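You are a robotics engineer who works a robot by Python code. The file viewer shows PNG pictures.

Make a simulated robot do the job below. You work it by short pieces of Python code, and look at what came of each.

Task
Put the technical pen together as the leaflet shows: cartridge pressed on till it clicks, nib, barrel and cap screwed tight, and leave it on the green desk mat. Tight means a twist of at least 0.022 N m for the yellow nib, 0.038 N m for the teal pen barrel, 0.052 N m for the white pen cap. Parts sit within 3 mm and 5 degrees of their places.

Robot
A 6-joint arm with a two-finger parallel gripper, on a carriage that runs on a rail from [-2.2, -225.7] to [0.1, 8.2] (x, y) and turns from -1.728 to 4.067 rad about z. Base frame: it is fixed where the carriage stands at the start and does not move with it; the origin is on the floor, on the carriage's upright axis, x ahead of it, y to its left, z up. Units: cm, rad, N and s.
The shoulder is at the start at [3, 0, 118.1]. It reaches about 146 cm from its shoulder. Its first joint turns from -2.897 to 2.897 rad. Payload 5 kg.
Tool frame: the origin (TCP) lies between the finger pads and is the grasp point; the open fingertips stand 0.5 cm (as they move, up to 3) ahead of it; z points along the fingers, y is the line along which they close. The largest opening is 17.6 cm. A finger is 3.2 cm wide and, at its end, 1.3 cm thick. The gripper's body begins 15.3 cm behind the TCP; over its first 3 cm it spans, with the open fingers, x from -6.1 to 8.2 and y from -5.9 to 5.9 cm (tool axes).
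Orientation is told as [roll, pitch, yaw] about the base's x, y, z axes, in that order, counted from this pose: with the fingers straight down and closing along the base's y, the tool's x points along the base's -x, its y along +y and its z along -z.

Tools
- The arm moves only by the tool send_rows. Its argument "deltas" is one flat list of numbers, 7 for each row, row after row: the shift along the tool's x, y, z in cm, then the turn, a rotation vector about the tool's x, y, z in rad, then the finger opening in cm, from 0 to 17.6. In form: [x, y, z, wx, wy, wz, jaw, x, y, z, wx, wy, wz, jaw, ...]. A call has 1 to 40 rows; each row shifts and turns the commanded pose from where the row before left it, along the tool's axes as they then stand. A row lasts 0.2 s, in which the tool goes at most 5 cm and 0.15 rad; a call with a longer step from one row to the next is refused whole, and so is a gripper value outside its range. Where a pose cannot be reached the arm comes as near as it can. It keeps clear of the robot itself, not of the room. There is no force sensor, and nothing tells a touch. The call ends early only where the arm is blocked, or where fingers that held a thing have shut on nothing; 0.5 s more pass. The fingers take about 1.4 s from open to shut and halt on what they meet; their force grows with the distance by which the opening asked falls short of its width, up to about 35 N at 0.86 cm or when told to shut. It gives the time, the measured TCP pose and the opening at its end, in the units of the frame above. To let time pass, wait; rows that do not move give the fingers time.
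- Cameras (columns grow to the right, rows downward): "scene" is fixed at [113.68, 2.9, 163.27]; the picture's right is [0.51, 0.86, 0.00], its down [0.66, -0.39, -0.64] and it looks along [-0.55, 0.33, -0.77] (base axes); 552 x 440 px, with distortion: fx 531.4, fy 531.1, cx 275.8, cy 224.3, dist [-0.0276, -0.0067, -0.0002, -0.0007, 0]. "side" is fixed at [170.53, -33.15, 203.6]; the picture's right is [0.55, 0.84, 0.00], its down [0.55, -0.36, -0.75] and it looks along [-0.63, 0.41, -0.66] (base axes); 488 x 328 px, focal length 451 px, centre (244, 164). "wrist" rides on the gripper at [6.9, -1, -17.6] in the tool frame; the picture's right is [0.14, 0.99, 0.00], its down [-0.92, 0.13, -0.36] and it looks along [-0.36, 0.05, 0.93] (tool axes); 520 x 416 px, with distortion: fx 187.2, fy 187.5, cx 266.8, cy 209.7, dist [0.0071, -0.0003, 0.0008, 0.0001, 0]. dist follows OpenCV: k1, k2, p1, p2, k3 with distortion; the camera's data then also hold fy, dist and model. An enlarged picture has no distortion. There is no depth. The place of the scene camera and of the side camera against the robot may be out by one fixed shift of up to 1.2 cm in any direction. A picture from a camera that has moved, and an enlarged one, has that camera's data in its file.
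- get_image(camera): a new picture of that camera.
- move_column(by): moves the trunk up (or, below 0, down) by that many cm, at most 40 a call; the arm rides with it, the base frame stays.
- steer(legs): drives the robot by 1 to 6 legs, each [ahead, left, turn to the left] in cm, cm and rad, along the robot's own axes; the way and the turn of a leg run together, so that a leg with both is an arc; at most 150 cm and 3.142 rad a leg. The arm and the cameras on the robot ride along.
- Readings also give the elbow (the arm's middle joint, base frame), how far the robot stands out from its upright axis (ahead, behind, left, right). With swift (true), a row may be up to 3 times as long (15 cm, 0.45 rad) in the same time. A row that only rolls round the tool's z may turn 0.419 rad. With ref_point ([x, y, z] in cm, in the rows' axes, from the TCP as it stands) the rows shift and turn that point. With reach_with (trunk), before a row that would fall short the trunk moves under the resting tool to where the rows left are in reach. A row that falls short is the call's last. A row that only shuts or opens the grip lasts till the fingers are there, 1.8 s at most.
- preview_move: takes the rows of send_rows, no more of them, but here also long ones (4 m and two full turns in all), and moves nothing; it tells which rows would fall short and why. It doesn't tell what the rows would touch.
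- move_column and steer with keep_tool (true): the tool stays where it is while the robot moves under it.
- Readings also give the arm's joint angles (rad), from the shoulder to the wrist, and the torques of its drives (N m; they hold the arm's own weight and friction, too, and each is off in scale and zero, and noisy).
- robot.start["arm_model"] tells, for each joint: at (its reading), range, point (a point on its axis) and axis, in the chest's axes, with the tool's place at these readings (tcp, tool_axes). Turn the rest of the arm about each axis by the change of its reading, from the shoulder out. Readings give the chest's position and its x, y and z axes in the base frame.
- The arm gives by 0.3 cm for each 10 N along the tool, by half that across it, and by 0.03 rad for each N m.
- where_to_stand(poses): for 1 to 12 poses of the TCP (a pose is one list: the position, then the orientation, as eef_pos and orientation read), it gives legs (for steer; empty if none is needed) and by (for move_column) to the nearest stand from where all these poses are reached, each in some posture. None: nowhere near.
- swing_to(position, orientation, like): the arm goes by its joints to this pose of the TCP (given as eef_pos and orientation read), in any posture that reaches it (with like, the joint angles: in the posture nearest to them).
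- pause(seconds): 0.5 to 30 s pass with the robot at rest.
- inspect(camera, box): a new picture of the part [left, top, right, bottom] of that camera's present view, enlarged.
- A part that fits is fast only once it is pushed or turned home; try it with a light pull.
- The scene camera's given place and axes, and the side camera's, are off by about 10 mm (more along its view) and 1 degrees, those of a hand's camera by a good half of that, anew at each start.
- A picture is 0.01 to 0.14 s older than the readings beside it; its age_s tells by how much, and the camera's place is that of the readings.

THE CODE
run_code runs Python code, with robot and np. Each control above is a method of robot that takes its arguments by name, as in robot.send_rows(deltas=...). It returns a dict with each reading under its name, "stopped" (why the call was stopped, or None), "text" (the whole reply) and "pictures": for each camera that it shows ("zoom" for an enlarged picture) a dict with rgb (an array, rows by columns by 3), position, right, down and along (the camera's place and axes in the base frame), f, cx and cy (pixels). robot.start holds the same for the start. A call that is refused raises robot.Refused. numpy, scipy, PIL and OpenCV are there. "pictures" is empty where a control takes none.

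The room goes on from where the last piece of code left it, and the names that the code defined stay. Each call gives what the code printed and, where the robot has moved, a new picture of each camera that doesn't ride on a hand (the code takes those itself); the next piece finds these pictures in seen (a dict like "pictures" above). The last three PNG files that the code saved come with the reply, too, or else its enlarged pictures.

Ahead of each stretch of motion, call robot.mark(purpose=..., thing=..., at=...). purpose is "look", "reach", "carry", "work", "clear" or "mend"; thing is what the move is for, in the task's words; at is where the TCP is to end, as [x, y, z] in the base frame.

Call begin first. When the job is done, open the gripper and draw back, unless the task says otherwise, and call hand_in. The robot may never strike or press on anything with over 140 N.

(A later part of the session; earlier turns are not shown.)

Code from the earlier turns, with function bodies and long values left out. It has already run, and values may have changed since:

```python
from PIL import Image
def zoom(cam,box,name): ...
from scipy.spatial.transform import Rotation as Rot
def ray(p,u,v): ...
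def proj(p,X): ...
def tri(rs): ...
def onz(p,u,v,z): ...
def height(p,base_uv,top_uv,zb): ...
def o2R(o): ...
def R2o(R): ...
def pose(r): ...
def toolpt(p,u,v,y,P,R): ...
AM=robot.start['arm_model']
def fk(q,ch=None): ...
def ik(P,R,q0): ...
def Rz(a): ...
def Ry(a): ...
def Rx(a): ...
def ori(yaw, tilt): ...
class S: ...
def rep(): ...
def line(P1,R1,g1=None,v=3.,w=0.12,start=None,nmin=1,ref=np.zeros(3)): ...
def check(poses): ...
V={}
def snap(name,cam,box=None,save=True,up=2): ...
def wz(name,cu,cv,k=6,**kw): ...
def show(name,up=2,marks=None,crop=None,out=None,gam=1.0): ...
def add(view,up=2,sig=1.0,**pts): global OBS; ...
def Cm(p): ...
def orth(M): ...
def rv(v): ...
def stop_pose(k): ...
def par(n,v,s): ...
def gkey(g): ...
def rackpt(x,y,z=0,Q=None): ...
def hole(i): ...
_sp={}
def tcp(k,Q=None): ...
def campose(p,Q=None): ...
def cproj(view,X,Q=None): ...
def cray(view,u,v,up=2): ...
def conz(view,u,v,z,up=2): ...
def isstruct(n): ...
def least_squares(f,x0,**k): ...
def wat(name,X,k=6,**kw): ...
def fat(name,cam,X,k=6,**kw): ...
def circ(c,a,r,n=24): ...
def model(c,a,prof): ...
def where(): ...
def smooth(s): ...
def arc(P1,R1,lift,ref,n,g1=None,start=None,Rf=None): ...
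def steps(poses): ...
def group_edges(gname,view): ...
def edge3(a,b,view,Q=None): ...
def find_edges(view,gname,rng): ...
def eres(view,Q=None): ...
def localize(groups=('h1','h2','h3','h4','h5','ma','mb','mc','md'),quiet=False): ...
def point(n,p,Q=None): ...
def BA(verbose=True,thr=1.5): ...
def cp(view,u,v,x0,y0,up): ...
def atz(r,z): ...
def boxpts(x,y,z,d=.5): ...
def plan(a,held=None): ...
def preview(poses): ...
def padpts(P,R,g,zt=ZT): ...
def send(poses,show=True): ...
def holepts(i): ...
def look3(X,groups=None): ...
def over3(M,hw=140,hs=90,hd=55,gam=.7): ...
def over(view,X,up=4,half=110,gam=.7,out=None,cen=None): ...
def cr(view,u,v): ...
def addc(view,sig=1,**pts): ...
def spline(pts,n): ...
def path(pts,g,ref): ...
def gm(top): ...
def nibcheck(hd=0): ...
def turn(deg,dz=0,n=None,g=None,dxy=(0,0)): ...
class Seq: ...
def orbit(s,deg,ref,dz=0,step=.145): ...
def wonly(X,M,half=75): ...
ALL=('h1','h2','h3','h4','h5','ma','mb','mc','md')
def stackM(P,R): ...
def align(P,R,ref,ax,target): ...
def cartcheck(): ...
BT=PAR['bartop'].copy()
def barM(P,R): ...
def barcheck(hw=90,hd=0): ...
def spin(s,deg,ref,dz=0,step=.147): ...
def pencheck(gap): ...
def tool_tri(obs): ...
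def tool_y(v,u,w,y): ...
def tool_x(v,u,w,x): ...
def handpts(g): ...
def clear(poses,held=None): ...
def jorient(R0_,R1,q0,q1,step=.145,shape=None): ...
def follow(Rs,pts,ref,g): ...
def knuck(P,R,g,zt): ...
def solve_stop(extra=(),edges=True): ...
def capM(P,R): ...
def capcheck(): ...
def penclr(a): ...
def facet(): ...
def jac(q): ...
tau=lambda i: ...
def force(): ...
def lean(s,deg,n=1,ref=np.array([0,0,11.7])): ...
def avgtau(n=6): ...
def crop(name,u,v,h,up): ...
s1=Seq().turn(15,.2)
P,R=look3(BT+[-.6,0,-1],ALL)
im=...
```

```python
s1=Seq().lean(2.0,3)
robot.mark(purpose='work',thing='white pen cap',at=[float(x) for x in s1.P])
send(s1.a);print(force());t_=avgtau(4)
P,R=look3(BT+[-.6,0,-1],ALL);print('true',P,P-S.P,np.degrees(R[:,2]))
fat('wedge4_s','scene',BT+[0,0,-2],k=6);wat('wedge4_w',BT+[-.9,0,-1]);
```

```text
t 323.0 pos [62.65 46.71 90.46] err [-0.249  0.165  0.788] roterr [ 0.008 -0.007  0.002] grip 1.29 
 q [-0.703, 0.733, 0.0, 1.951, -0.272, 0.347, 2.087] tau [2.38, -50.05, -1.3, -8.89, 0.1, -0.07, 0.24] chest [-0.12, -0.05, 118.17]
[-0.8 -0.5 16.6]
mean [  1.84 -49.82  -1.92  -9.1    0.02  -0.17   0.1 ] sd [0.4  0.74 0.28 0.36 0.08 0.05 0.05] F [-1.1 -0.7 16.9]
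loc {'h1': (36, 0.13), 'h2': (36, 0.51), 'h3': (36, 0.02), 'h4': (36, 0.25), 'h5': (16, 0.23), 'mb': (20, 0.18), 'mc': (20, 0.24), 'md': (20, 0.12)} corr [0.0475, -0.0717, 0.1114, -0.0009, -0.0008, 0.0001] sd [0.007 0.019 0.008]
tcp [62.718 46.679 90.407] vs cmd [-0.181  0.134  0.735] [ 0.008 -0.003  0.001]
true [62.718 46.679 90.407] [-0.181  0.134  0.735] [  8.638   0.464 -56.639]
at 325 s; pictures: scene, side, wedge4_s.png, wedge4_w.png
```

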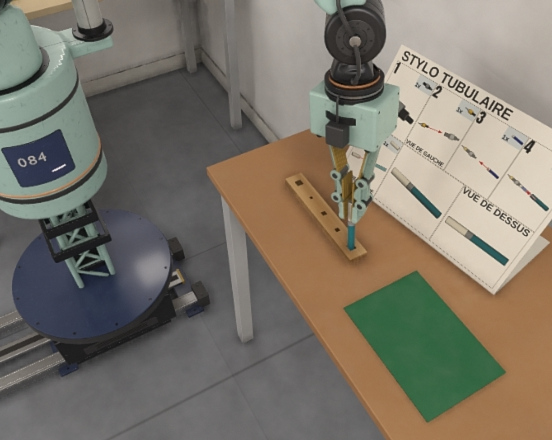

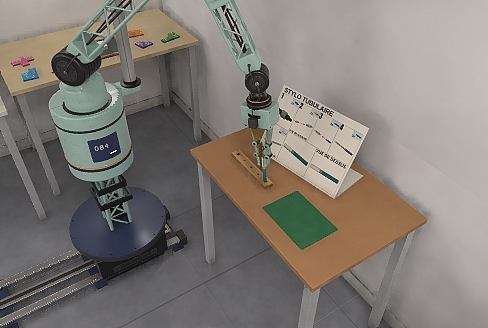

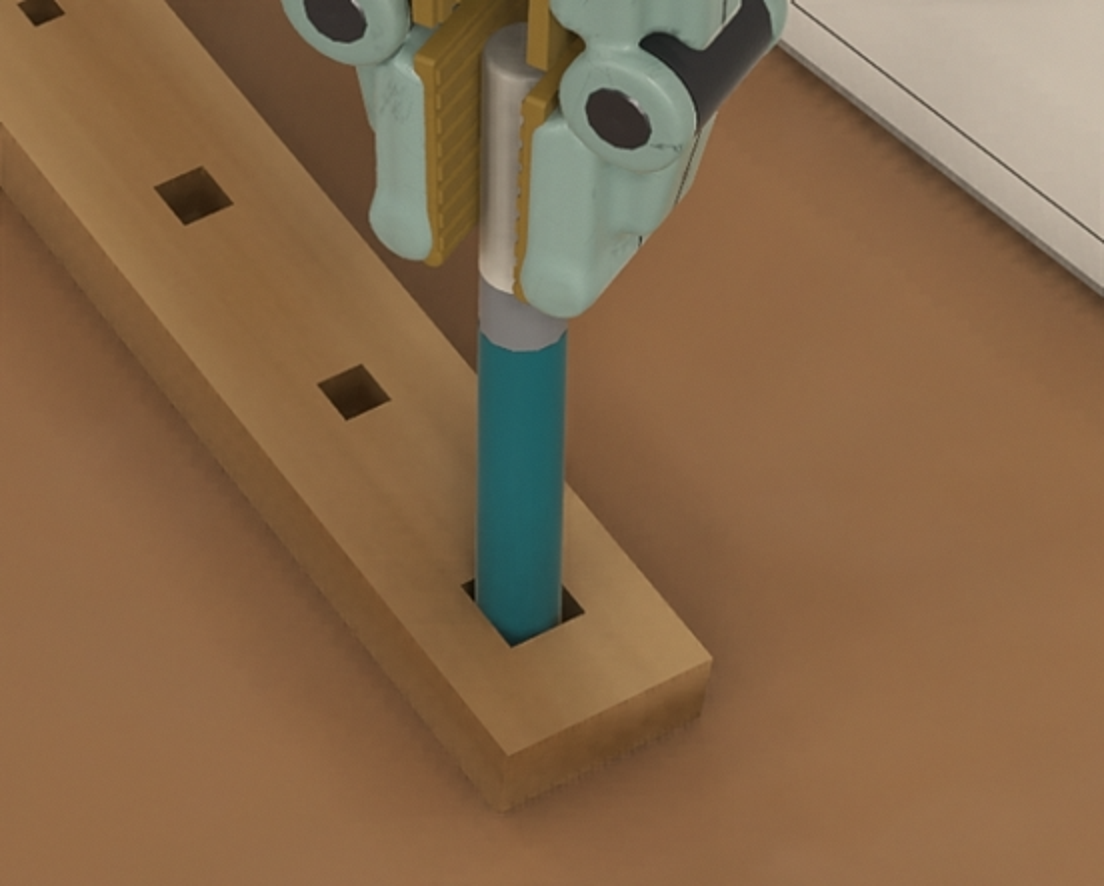

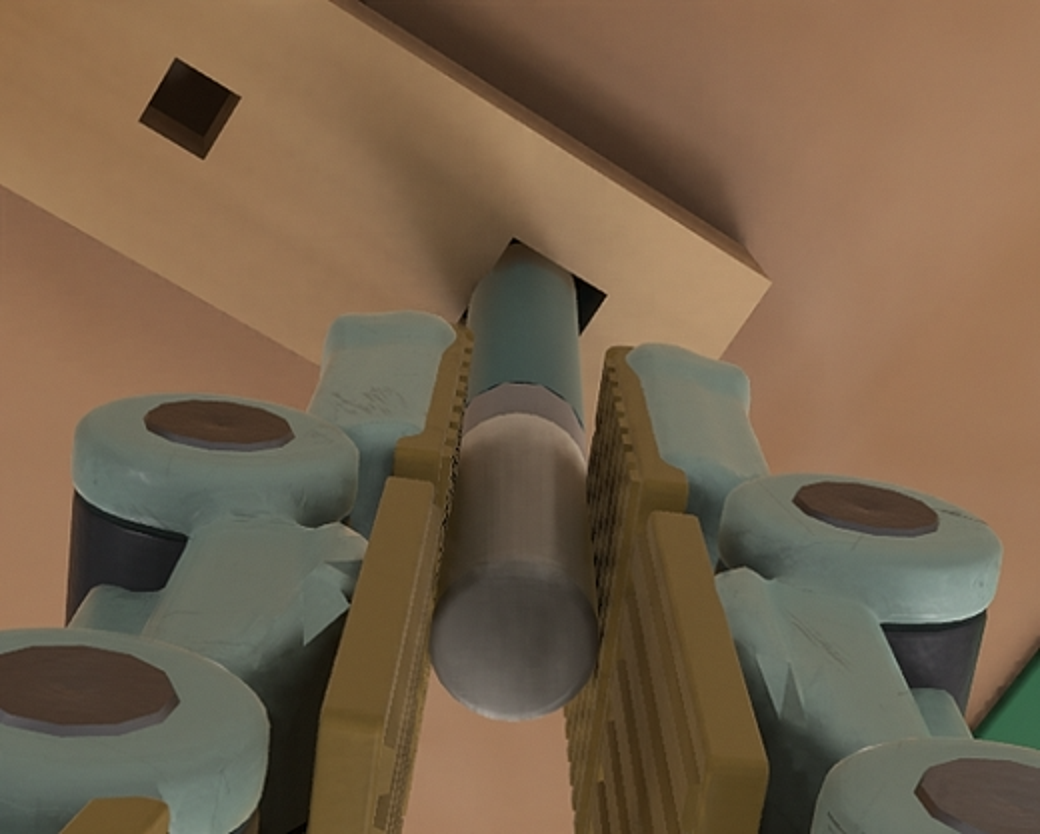

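```python
s1=Seq().turn(20,.2)
robot.mark(purpose='work',thing='white pen cap',at=[float(x) for x in s1.P])
send(s1.a);print(force());t_=avgtau(4)
P,R=look3(BT+[-.6,0,-1],ALL);print('true',P,P-S.P,np.degrees(R[:,2]))
fat('wedge5_s','scene',BT+[0,0,-2],k=6);wat('wedge5_w',BT+[-.9,0,-1])
im=np.vstack([np.hstack([crop('wedge4_w',260,208,40,7),crop('wedge5_w',260,208,40,7)]),np.hstack([crop('wedge4_s',262,165,40,7),crop('wedge5_s',262,165,40,7)])])
Image.fromarray(im).save('cmp.png')
```

```text
t 325.8 pos [62.62 46.74 90.45] err [-0.279  0.195  0.778] roterr [ 0.002 -0.006  0.005] grip 1.29 
 q [-0.707, 0.735, 0.0, 1.948, -0.283, 0.354, 2.447] tau [1.48, -50.95, -1.69, -9.43, 0.21, 0.54, -0.09] chest [-0.12, -0.03, 118.17]
[ 1.1  0.3 13.4]
mean [  2.   -50.27  -1.4   -8.63  -0.04   0.22   0.09] sd [0.5  0.7  0.65 0.22 0.04 0.08 0.09] F [-0.5  0.5 15.7]
loc {'h1': (36, 0.0), 'h2': (36, 0.5), 'h3': (36, 0.0), 'h4': (36, 0.25), 'h5': (16, 0.01), 'ma': (7, 0.13), 'mb': (20, 0.24), 'mc': (20, 0.12), 'md': (20, 0.01)} corr [0.0314, 0.1052, 0.0552, -0.0006, 0.0003, -0.0003] sd [0.007 0.017 0.008]
tcp [62.693 46.712 90.402] vs cmd [-0.206  0.167  0.73 ] [ 0.003 -0.005  0.002]
true [62.693 46.712 90.402] [-0.206  0.167  0.73 ] [  8.774   0.169 -56.62 ]
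at 328 s; pictures: scene, side, wedge5_s.png, wedge5_w.png, cmp.png
```

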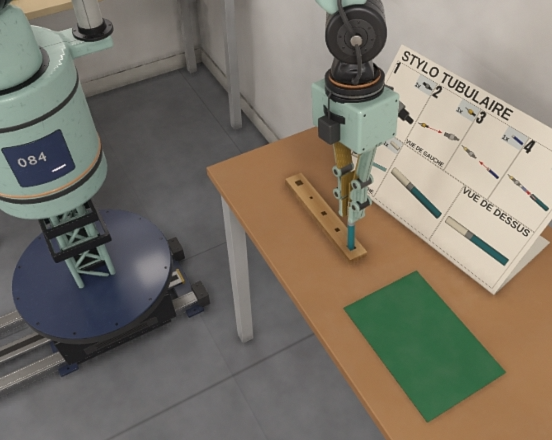

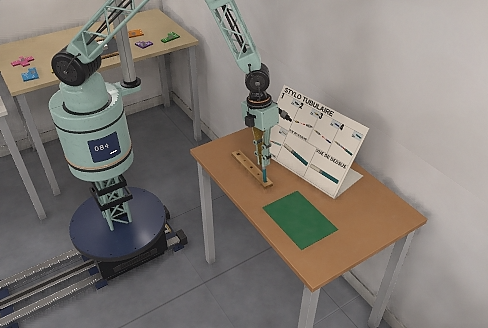

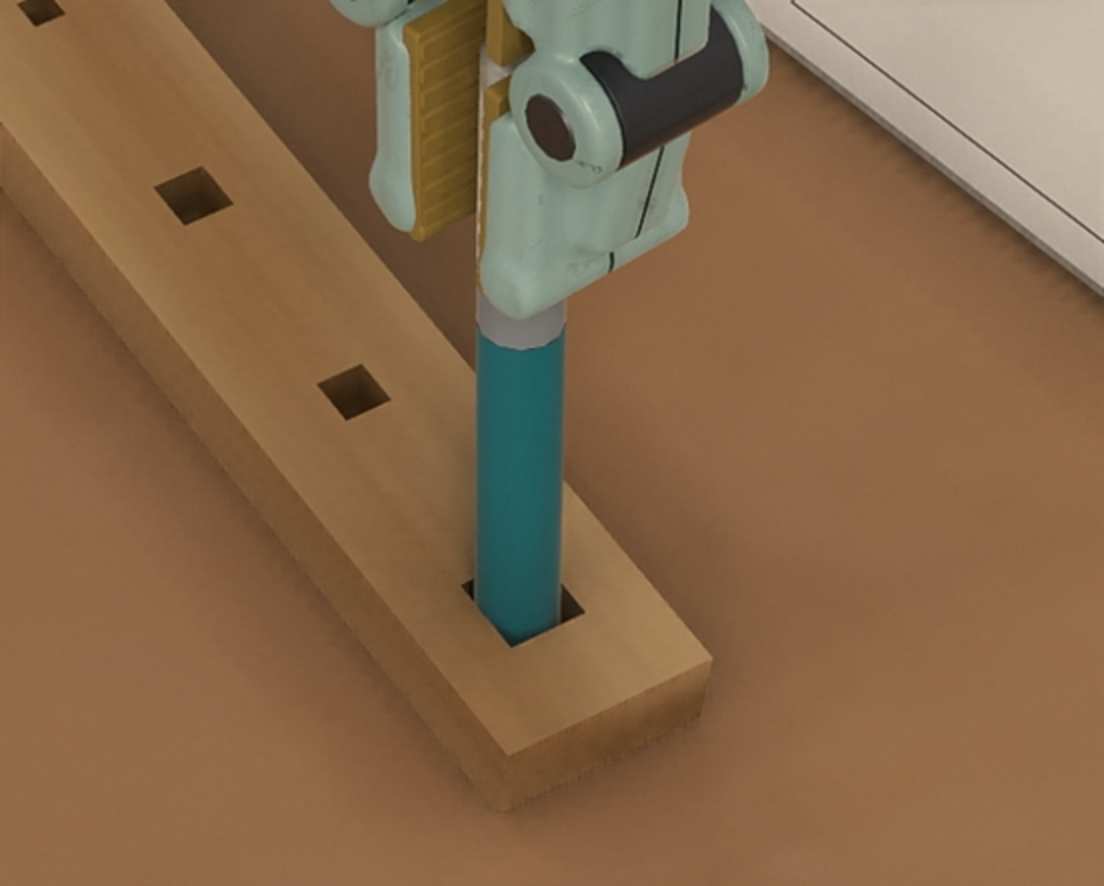

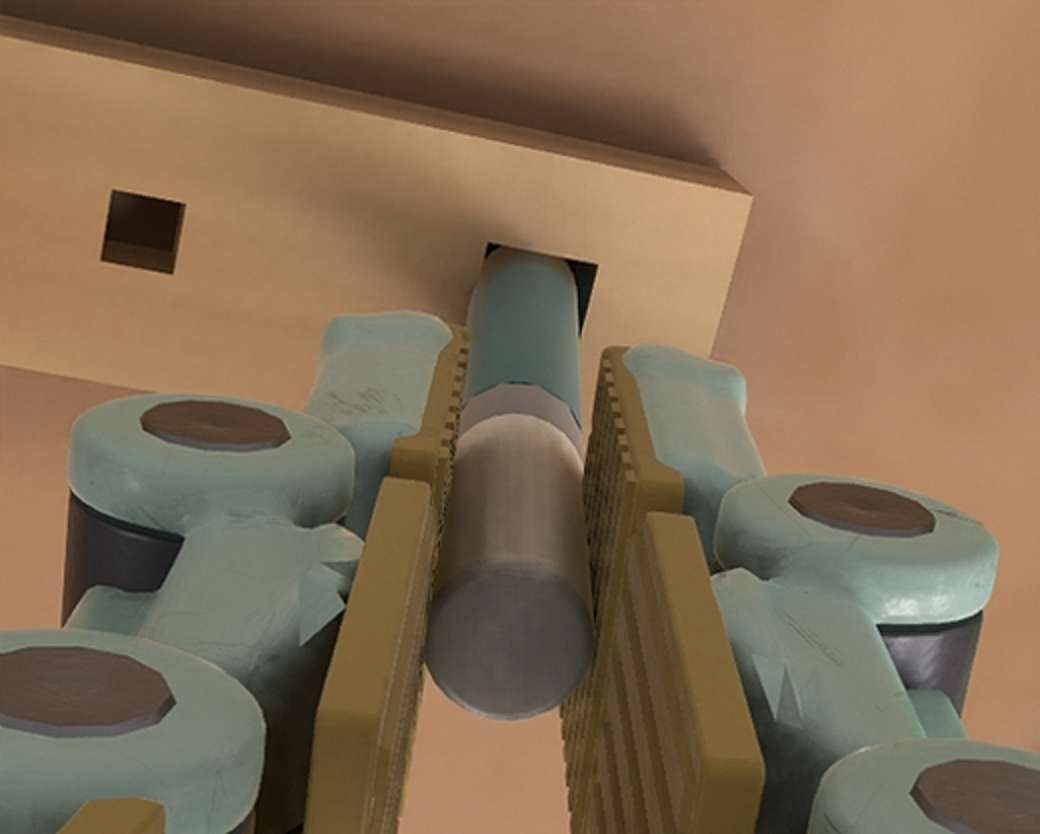

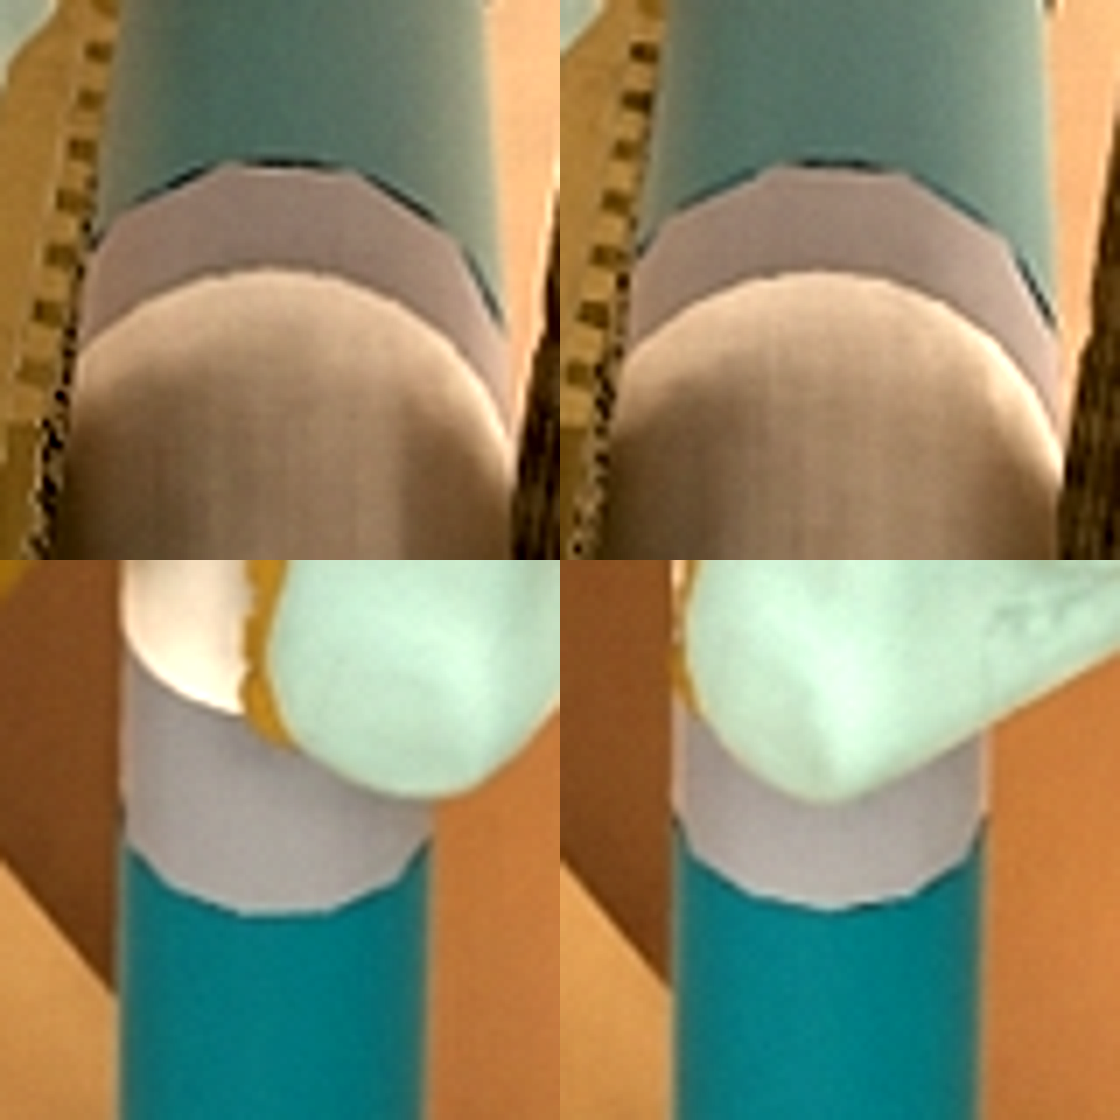

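```python
s1=Seq().lean(2.5,2,ref=np.array([0,0,13.5]));s1.move(s1.R[:,2]*.3).turn(17,.15)
steps(s1.a);check(s1.a)
robot.mark(purpose='work',thing='white pen cap',at=[float(x) for x in s1.P])
send(s1.a);print(force());t_=avgtau(4)
P,R=look3(BT+[-.6,0,-1],ALL);print('true',P,P-S.P,np.degrees(R[:,2]))
fat('wedge6_s','scene',BT+[0,0,-2],k=6);wat('wedge6_w',BT+[-1.2,0,-1])
im=np.vstack([np.hstack([crop('wedge5_w',260,208,40,7),crop('wedge6_w',260,208,40,7)]),np.hstack([crop('wedge5_s',262,165,40,7),crop('wedge6_s',256,160,40,7)])])
Image.fromarray(im).save('cmp.png')
```

```text
max step 0.3 0.148
n 5 qmin [-0.722  0.737 -0.     1.961 -0.435  0.304  2.521] qmax [-0.713  0.741  0.     1.979 -0.349  0.33   2.91 ] end [-0.721  0.741  0.     1.979 -0.435  0.304  2.91 ]
t 329.3 pos [62.15 46.68 90.19] err [-0.226  0.135  0.913] roterr [ 0.003 -0.009  0.009] grip 1.29 
 q [-0.726, 0.726, 0.0, 1.984, -0.442, 0.305, 2.911] tau [2.4, -44.93, -2.68, -6.36, 0.75, 0.21, -0.23] chest [-0.08, 0.04, 118.2]
[ 1.6 -1.2 22.9]
mean [  2.5  -43.5   -1.38  -6.91   0.16   0.08   0.06] sd [0.83 0.28 0.52 0.99 0.12 0.13 0.08] F [-1.6 -0.5 25.3]
loc {'h1': (36, 0.25), 'h2': (36, 0.5), 'h3': (36, 0.13), 'h4': (36, 0.24), 'h5': (15, 0.25), 'ma': (20, 0.12), 'mb': (20, 0.25), 'mc': (20, 0.25), 'md': (20, 0.01)} corr [-0.09, 0.0277, 0.0406, -0.0002, 0.0001, 0.0014] sd [0.007 0.015 0.008]
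tcp [62.127 46.752 90.304] vs cmd [-0.249  0.207  1.026] [ 0.003 -0.009  0.007]
true [62.127 46.752 90.304] [-0.249  0.207  1.026] [ 11.434   0.249 -56.143]
at 331 s; pictures: scene, side, wedge6_s.png, wedge6_w.png, cmp.png
```

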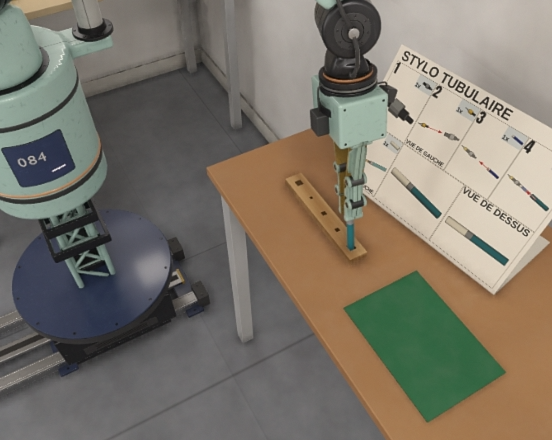

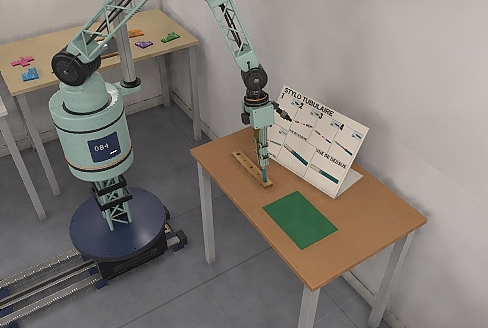

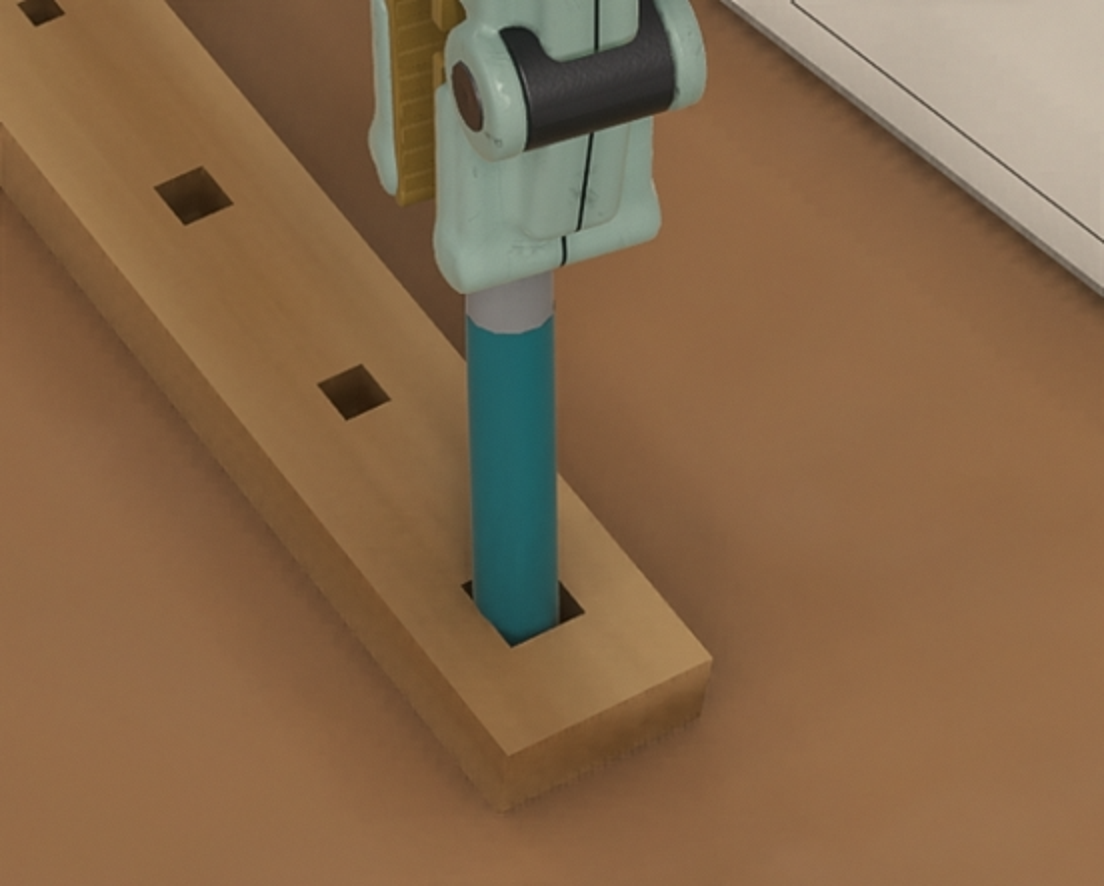

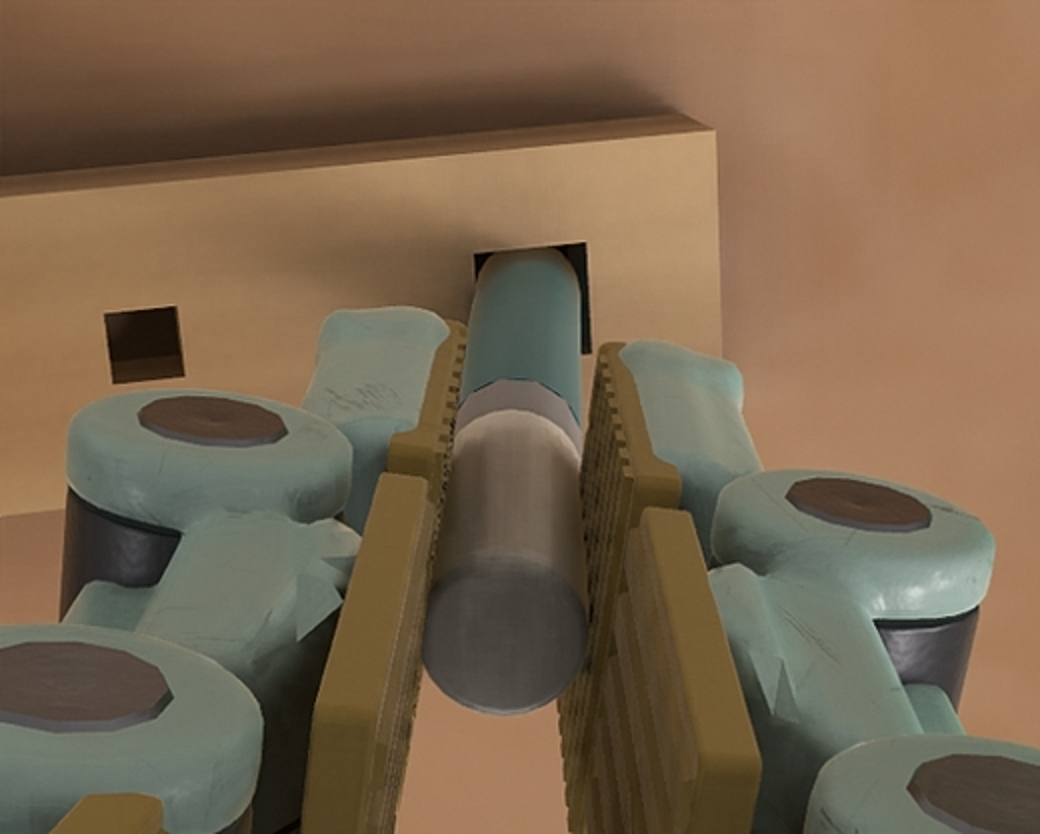

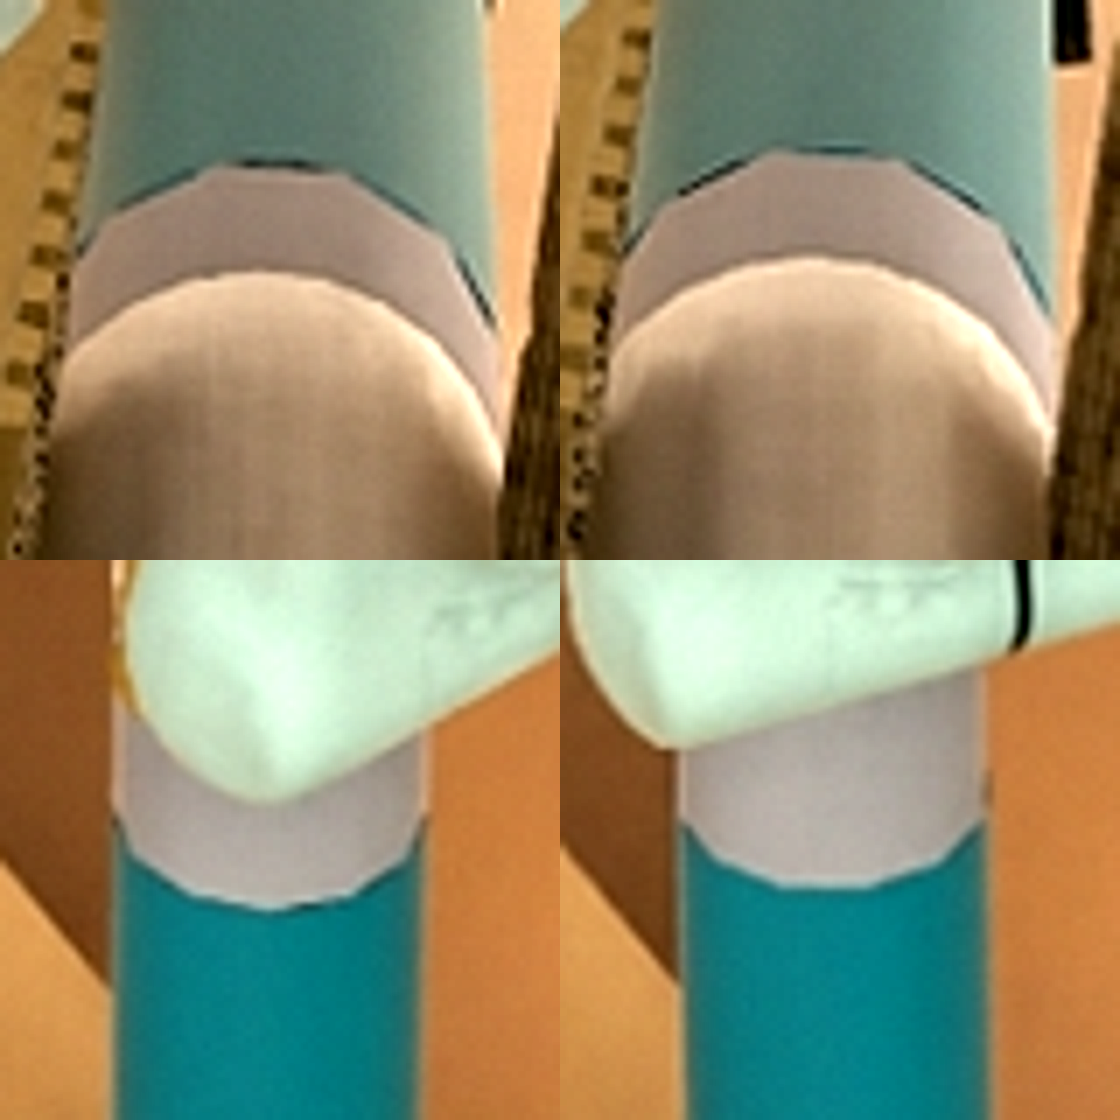

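```python
snap('lf1','scene',[440,205,532,278]);snap('lf2','scene',[380,155,472,228]);snap('lf3','scene',[460,150,552,223]);
```

```text
at 331 s; pictures: lf1.png, lf2.png, lf3.png
```

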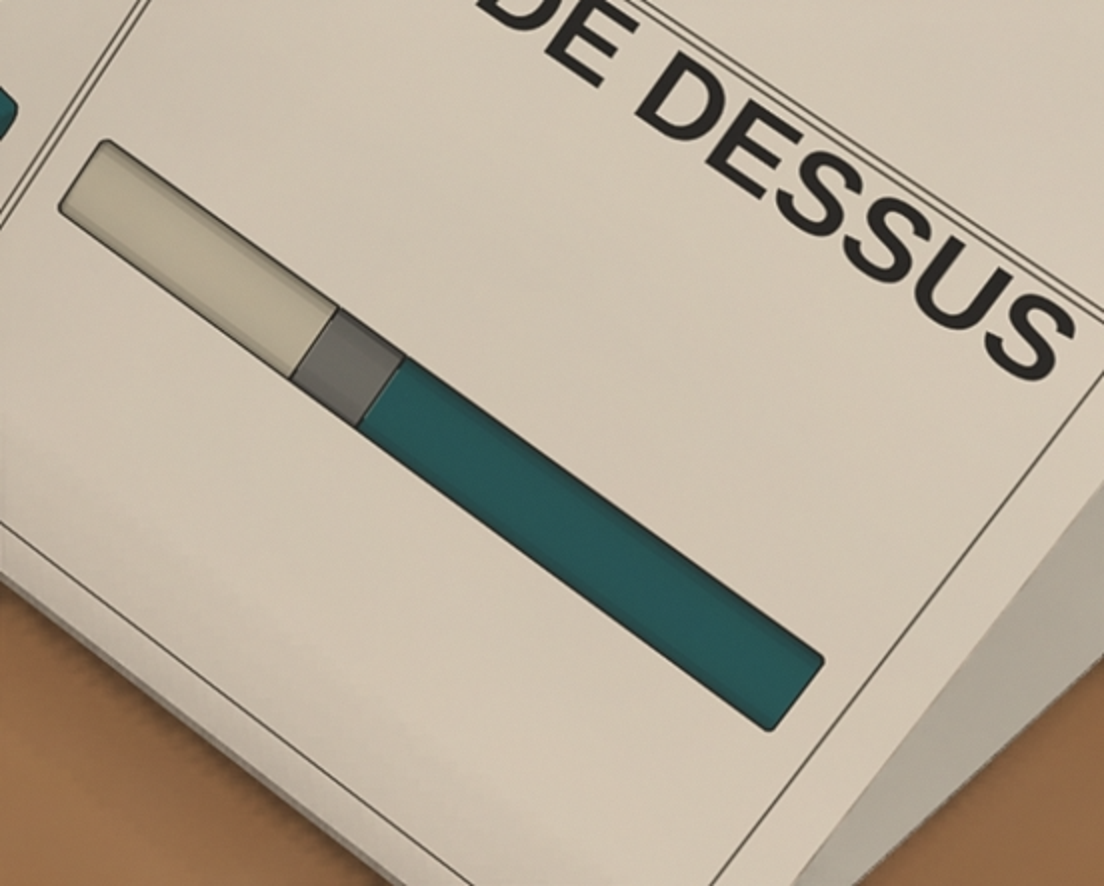

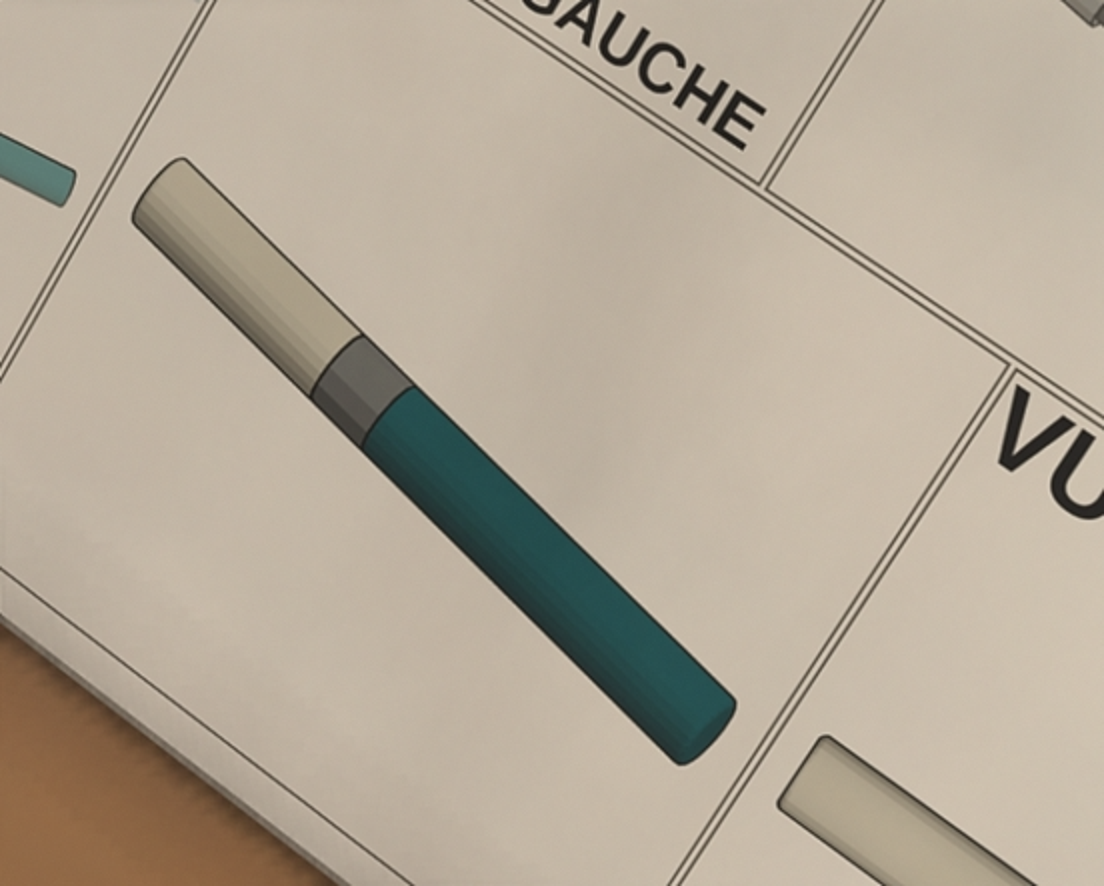

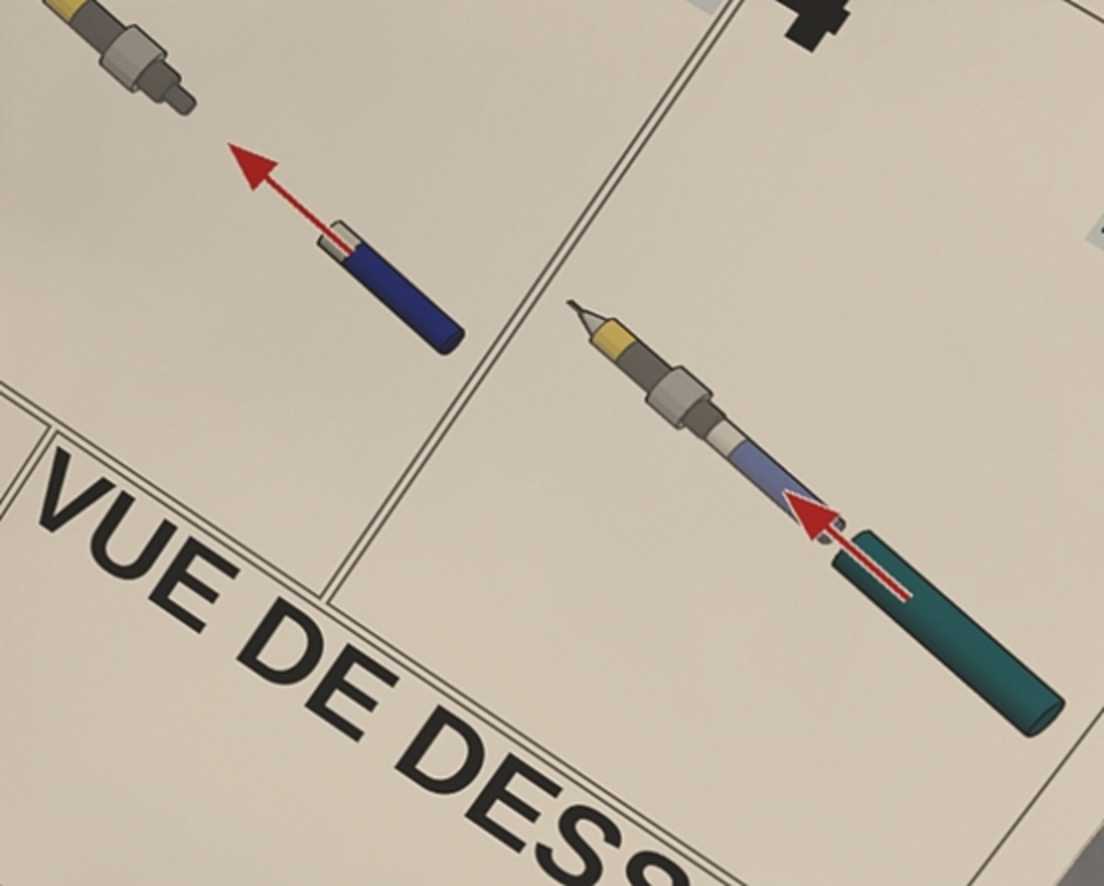

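```python
def gfeat(q):
    # gravity torque features: vertical gradient of points fixed to each link
    def pts(q):
        Rr=np.eye(3);t=np.zeros(3);o=[]
        for i in range(7):
            a=np.array(AM['axis'][i])
            if np.linalg.norm(a)>.5:
                Ri=Rot.from_rotvec(a/np.linalg.norm(a)*(q[i]-AM['at'][i])).as_matrix();p=np.array(AM['point'][i]);t=t+Rr@(p-Ri@p);Rr=Rr@Ri
            if i==1: o.append((Rr@np.array(AM['point'][3])+t)[2]/100)
            if i==3: o.append((Rr@np.array(AM['point'][5])+t)[2]/100)
        Rt_=Rr@np.array(AM['tool_axes']).T
        return np.r_[o,Rt_[2]]
    p0=pts(q);return np.array([(pts(q+1e-5*np.eye(7)[i])-p0)/1e-5 for i in range(7)])
un=[i for i in range(len(S.log)) if i in (0,1,2,3,4,14,15,16,17,21,28,31,32,36,37,38,41,47,48,49,50,51,53,54,55,58,62)]
sd=np.array([.8,1.,.7,.7,.15,.17,.12]);A_=[];b_=[]
for i in un:
    q=np.array(S.log[i][3]['joint angles']);A_.append(np.hstack([gfeat(q),np.eye(7)])/sd[:,None]);b_.append(tau(i)/sd)
A_=np.vstack(A_);b_=np.concatenate(b_)
gx=least_squares(lambda x:A_@x-b_,np.linalg.lstsq(A_,b_,rcond=None)[0],loss='soft_l1').x;print(gx.round(2))
res=((b_-A_@gx).reshape(-1,7)*sd);print(res.std(0).round(2));print(np.c_[un,res].round(2))
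grav=lambda q:gfeat(q)@gx[:5]+gx[5:]
def wrench(q,t,X):
    J=jac(q).copy();Pq,_=fk(q);r=(X-Pq)/100;J[:3]+=np.cross(J[3:].T,r).T
    k=[0,1,3,4,5,6];return np.linalg.solve(J[:,k].T,-(t-grav(q))[k])
HC=np.array([64.47,46.63,79.0])
for i,t in ((64,[1.51,-48.68,-2.1,-8.45,.02,-.02,.16]),(65,[1,-46.98,-1.73,-7.6,.07,-.28,.07]),(66,[2.19,-50.18,-1.53,-9.14,-.12,0,.08]),(68,[1.84,-49.82,-1.92,-9.1,.02,-.17,.1]),(69,[2,-50.27,-1.4,-8.63,-.04,.22,.09]),(70,[2.5,-43.5,-1.38,-6.91,.16,.08,.06])):
    q=np.array(S.log[i][3]['joint angles']);Pq,Rq=fk(q);print(i,wrench(q,np.array(t),Pq+Rq[:,2]*11.6).round(2))
```

```text
[59.11 44.74  0.   -0.03  3.49  1.69  0.97 -1.5  -0.62 -0.15 -0.21  0.05]
[0.53 1.04 0.61 0.76 0.16 0.12 0.15]
[[ 0.   -0.33  1.42 -0.   -0.21 -0.45  0.01  0.58]
 [ 1.    0.13  1.57  0.88  0.03 -0.17 -0.18  0.04]
 [ 2.    0.45  1.15  0.69 -0.1   0.11 -0.02 -0.09]
 [ 3.   -0.55  0.05  0.16  0.2   0.15 -0.07 -0.  ]
 [ 4.    0.03  1.47  0.1   2.2   0.07 -0.11  0.14]
 [14.    0.35  1.8  -0.1   0.78  0.05 -0.03 -0.13]
 [15.   -0.22  0.01 -0.14  0.13  0.06 -0.16 -0.18]
 [16.   -0.81  0.31  0.08  0.19 -0.15 -0.14  0.15]
 [17.   -0.1  -0.22  0.02 -0.44  0.2  -0.05  0.08]
 [21.   -0.35  0.13  0.09  0.26 -0.11 -0.08 -0.02]
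 [28.   -0.71  0.27 -0.43 -0.92 -0.06 -0.02  0.1 ]
 [31.    0.11  0.1   0.27 -1.12 -0.15  0.01 -0.05]
 [32.   -0.05 -1.58  0.62  0.16  0.1   0.33 -0.17]
 [36.    0.21 -1.26  1.54 -1.13 -0.15 -0.18 -0.04]
 [37.    0.33 -0.17  0.35 -0.24 -0.03  0.11 -0.09]
 [38.   -0.95  0.07  0.46 -0.43 -0.02 -0.08 -0.07]
 [41.    0.07  0.29 -0.66  0.64 -0.01  0.24 -0.19]
 [47.    0.11 -1.93  0.43  0.83  0.2   0.1  -0.06]
 [48.   -0.1   0.43 -0.69 -0.76 -0.09  0.11  0.08]
 [49.    0.68  0.51  0.45  0.98  0.15 -0.1   0.08]
 [50.   -0.17 -0.7  -0.48 -0.6   0.21  0.06  0.06]
 [51.    0.27 -1.64  0.33  1.46  0.01  0.1   0.18]
 [53.    0.26 -1.43 -0.71  0.75 -0.15  0.08 -0.09]
 [54.   -0.01 -1.86 -0.91 -0.13 -0.08  0.04 -0.04]
 [55.    1.67 -0.68 -0.36 -0.61  0.08  0.08 -0.12]
 [58.    0.69  0.37 -0.93 -0.32  0.33  0.18  0.1 ]
 [62.   -0.73  0.07 -1.17  0.03 -0.14 -0.05  0.09]]
64 [-0.1  -0.58 15.44  0.25 -0.02  0.14]
65 [ 0.91 -0.44 17.64 -0.24  0.53  0.01]
66 [-1.21 -0.2  12.55  0.22 -0.4   0.06]
68 [-1.1  -0.7  12.2   0.11 -0.46  0.07]
69 [-0.5   0.   11.3   0.23 -0.35  0.08]
70 [-2.51 -0.64 19.46  0.11 -1.03  0.03]
at 331 s; pictures: none, as the robot has not moved
```

```python
s1=Seq();s1.move(np.array([-.1,0,.82])-s1.R[:,2]*.4,3)
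robot.mark(purpose='work',thing='technical pen',at=[float(x) for x in s1.P])
send(s1.a);t_=avgtau(4)
q=np.array(S.last['joint angles']);Pq,Rq=fk(q);print('d',(t_.mean(0)-grav(q)).round(2),wrench(q,t_.mean(0),Pq+Rq[:,2]*11.6).round(2))
P,R=look3(BT+[-.6,0,-1],ALL);print('true',P,P-S.P,np.degrees(R[:,2]))
fat('wedge7_s','scene',BT+[0,0,-2],k=6);wat('wedge7_w',BT+[-1.2,0,-1]);
```

```text
t 332.3 pos [61.9  46.57 90.7 ] err [-0.3    0.025  0.21 ] roterr [ 0.006 -0.006  0.006] grip 1.29 
 q [-0.724, 0.717, 0.0, 1.991, -0.431, 0.305, 2.902] tau [0.91, -55.18, -2.78, -8.78, -0.13, 0.2, 0.14] chest [-0.03, 0.07, 118.19]
mean [  1.76 -57.16  -1.42  -9.84  -0.14   0.42   0.2 ] sd [0.53 0.78 0.27 0.58 0.09 0.1  0.09] F [1.1 1.3 6.1]
d [0.07 0.9  0.07 1.97 0.18 0.94 0.15] [2.11 1.43 0.22 0.12 0.43 0.19]
loc {'h1': (36, 0.01), 'h2': (36, 0.5), 'h3': (36, 0.01), 'h4': (36, 0.25), 'h5': (20, 0.25), 'ma': (20, 0.0), 'mb': (20, 0.25), 'mc': (20, 0.13), 'md': (20, 0.0)} corr [-0.0081, 0.0728, 0.0044, -0.0008, 0.0, 0.0004] sd [0.007 0.016 0.008]
tcp [62.012 46.641 90.796] vs cmd [-0.188  0.095  0.306] [ 0.005 -0.007  0.007]
true [62.012 46.641 90.796] [-0.188  0.095  0.306] [ 11.325   0.349 -56.164]
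at 334 s; pictures: scene, side, wedge7_s.png, wedge7_w.png
```

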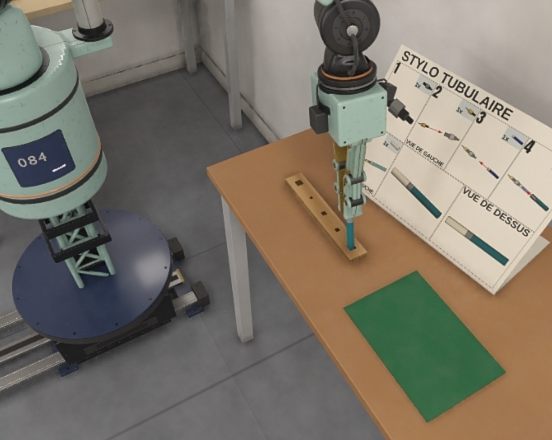

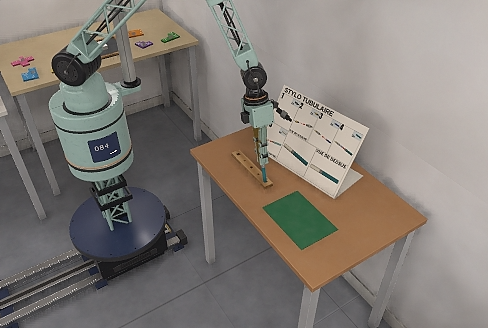

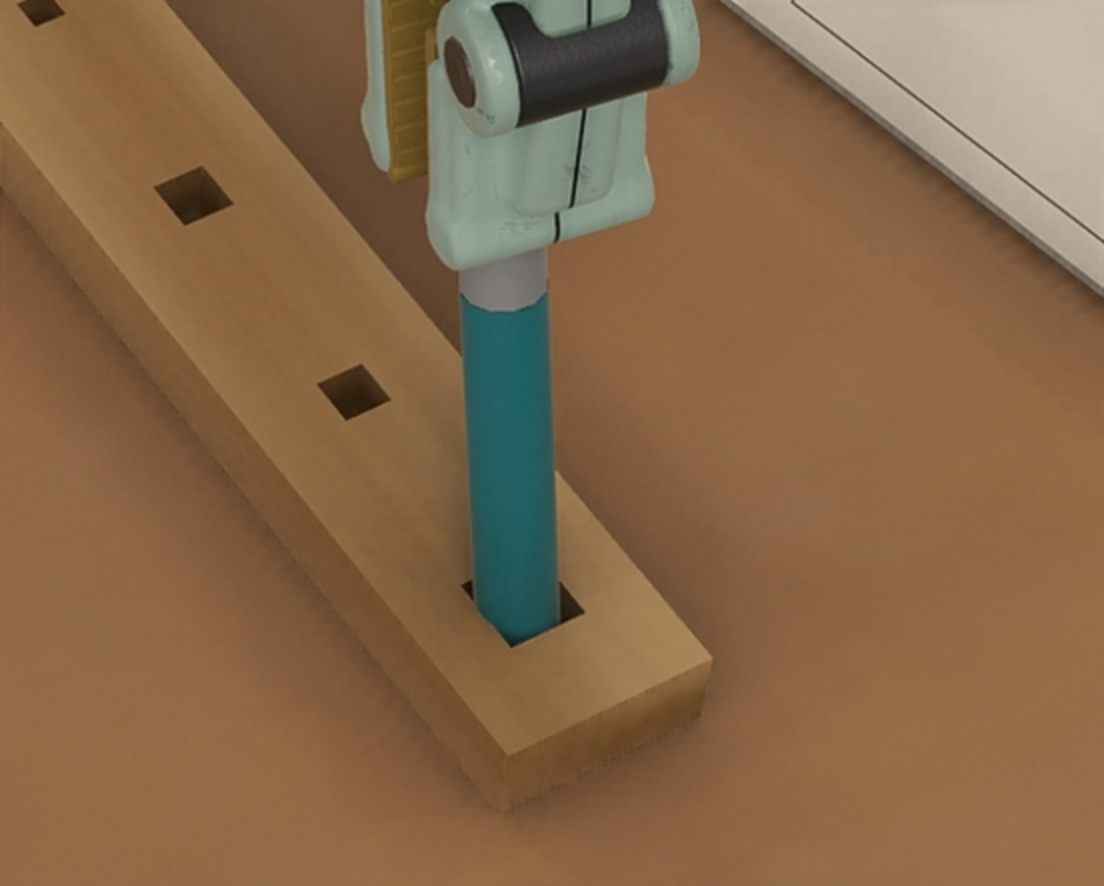

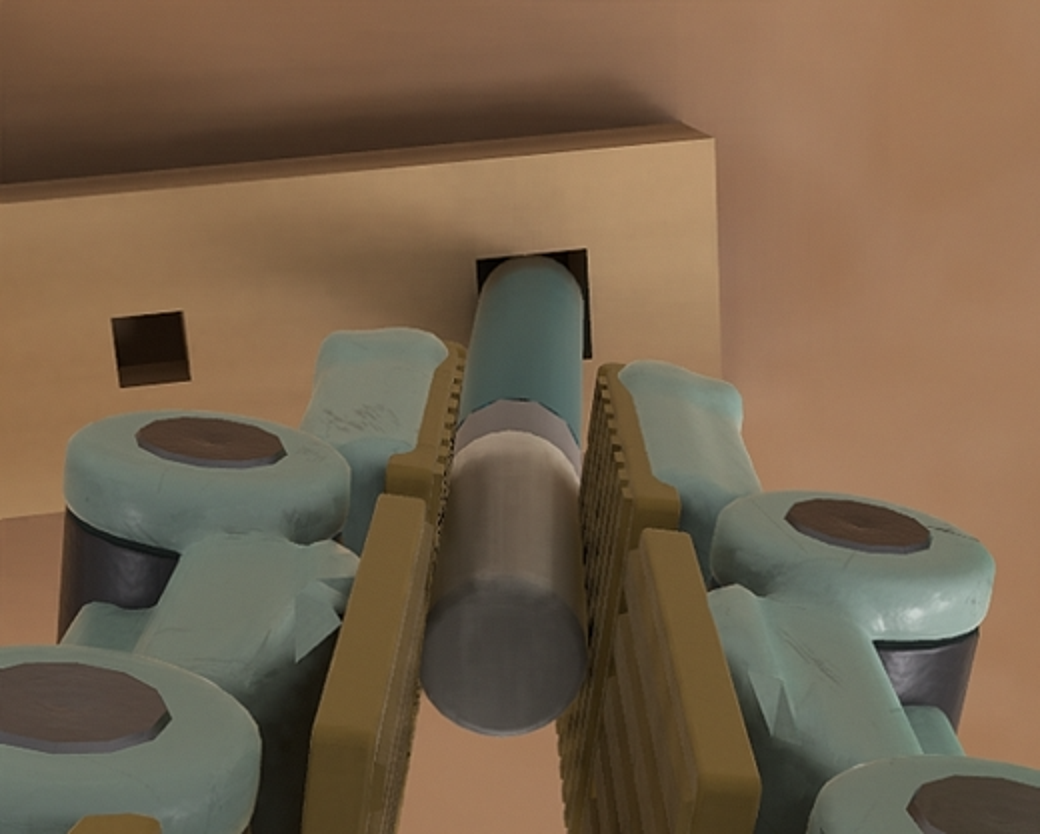

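```python
print([k for k in V if V[k]['stop']>=59 and V[k]['cam']=='wrist'])
def cropat(name,tp,h=45,up=6):
    k=V[name]['stop'];P_,R_=stop_pose(k);_sp.clear();u,v=cproj(name,P_+R_@np.array(tp))[0];return crop(name,int(u),int(v),h,up)
im=np.vstack([np.hstack([cropat('w60',[0,0,5.3]),cropat('w62',[0,0,4.7])]),np.hstack([cropat('wedge_w',[0,0,4.7]),cropat('wedge7_w',[0,0,4.7])])])
Image.fromarray(im).save('cmp.png')
```

```text
['w59', 'L59h1', 'L59h2', 'L59h3', 'L59h4', 'L59h5', 'L59ma', 'L59mb', 'w60', 'L60h1', 'L60h2', 'L60h3', 'L60h4', 'L60h5', 'L60ma', 'L60mb', 'L60mc', 'L60md', 'w61', 'L61h1', 'L61h2', 'L61h3', 'L61h4', 'L61h5', 'L61ma', 'L61mb', 'L61mc', 'L61md', 'w62', 'L62h1', 'L62h2', 'L62h3', 'L62h4', 'L62h5', 'L62ma', 'L62mb', 'L62mc', 'L62md', 'w63', 'L63h1', 'L63h2', 'L63h3', 'L63h4', 'L63h5', 'L63ma', 'L63mb', 'L63mc', 'L63md', 'w64', 'L64h1', 'L64h2', 'L64h3', 'L64h4', 'L64h5', 'L64ma', 'L64mb', 'L64mc', 'L64md', 'w65', 'L65h1', 'L65h2', 'L65h3', 'L65h4', 'L65h5', 'L65ma', 'L65mb', 'L65mc', 'L65md', 'w66', 'L66h1', 'L66h2', 'L66h3', 'L66h4', 'L66h5', 'L66ma', 'L66mb', 'L66mc', 'L66md', 'wedge_w', 'w67', 'L67h1', 'L67h2', 'L67h3', 'L67h4', 'L67h5', 'L67ma', 'L67mb', 'L67mc', 'L67md', 'wedge2_w', 'w68', 'L68h1', 'L68h2', 'L68h3', 'L68h4', 'L68h5', 'L68ma', 'L68mb', 'L68mc', 'L68md', 'wedge3_w', 'w69', 'L69h1', 'L69h2', 'L69h3', 'L69h4', 'L69h5', 'L69ma', 'L69mb', 'L69mc', 'L69md', 'wedge4_w', 'w70', 'L70h1', 'L70h2', 'L70h3', 'L70h4', 'L70h5', 'L70ma', 'L70mb', 'L70mc', 'L70md', 'wedge5_w', 'w71', 'L71h1', 'L71h2', 'L71h3', 'L71h4', 'L71h5', 'L71ma', 'L71mb', 'L71mc', 'L71md', 'wedge6_w', 'w72', 'L72h1', 'L72h2', 'L72h3', 'L72h4', 'L72h5', 'L72ma', 'L72mb', 'L72mc', 'L72md', 'wedge7_w']
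at 334 s; pictures: cmp.png
```

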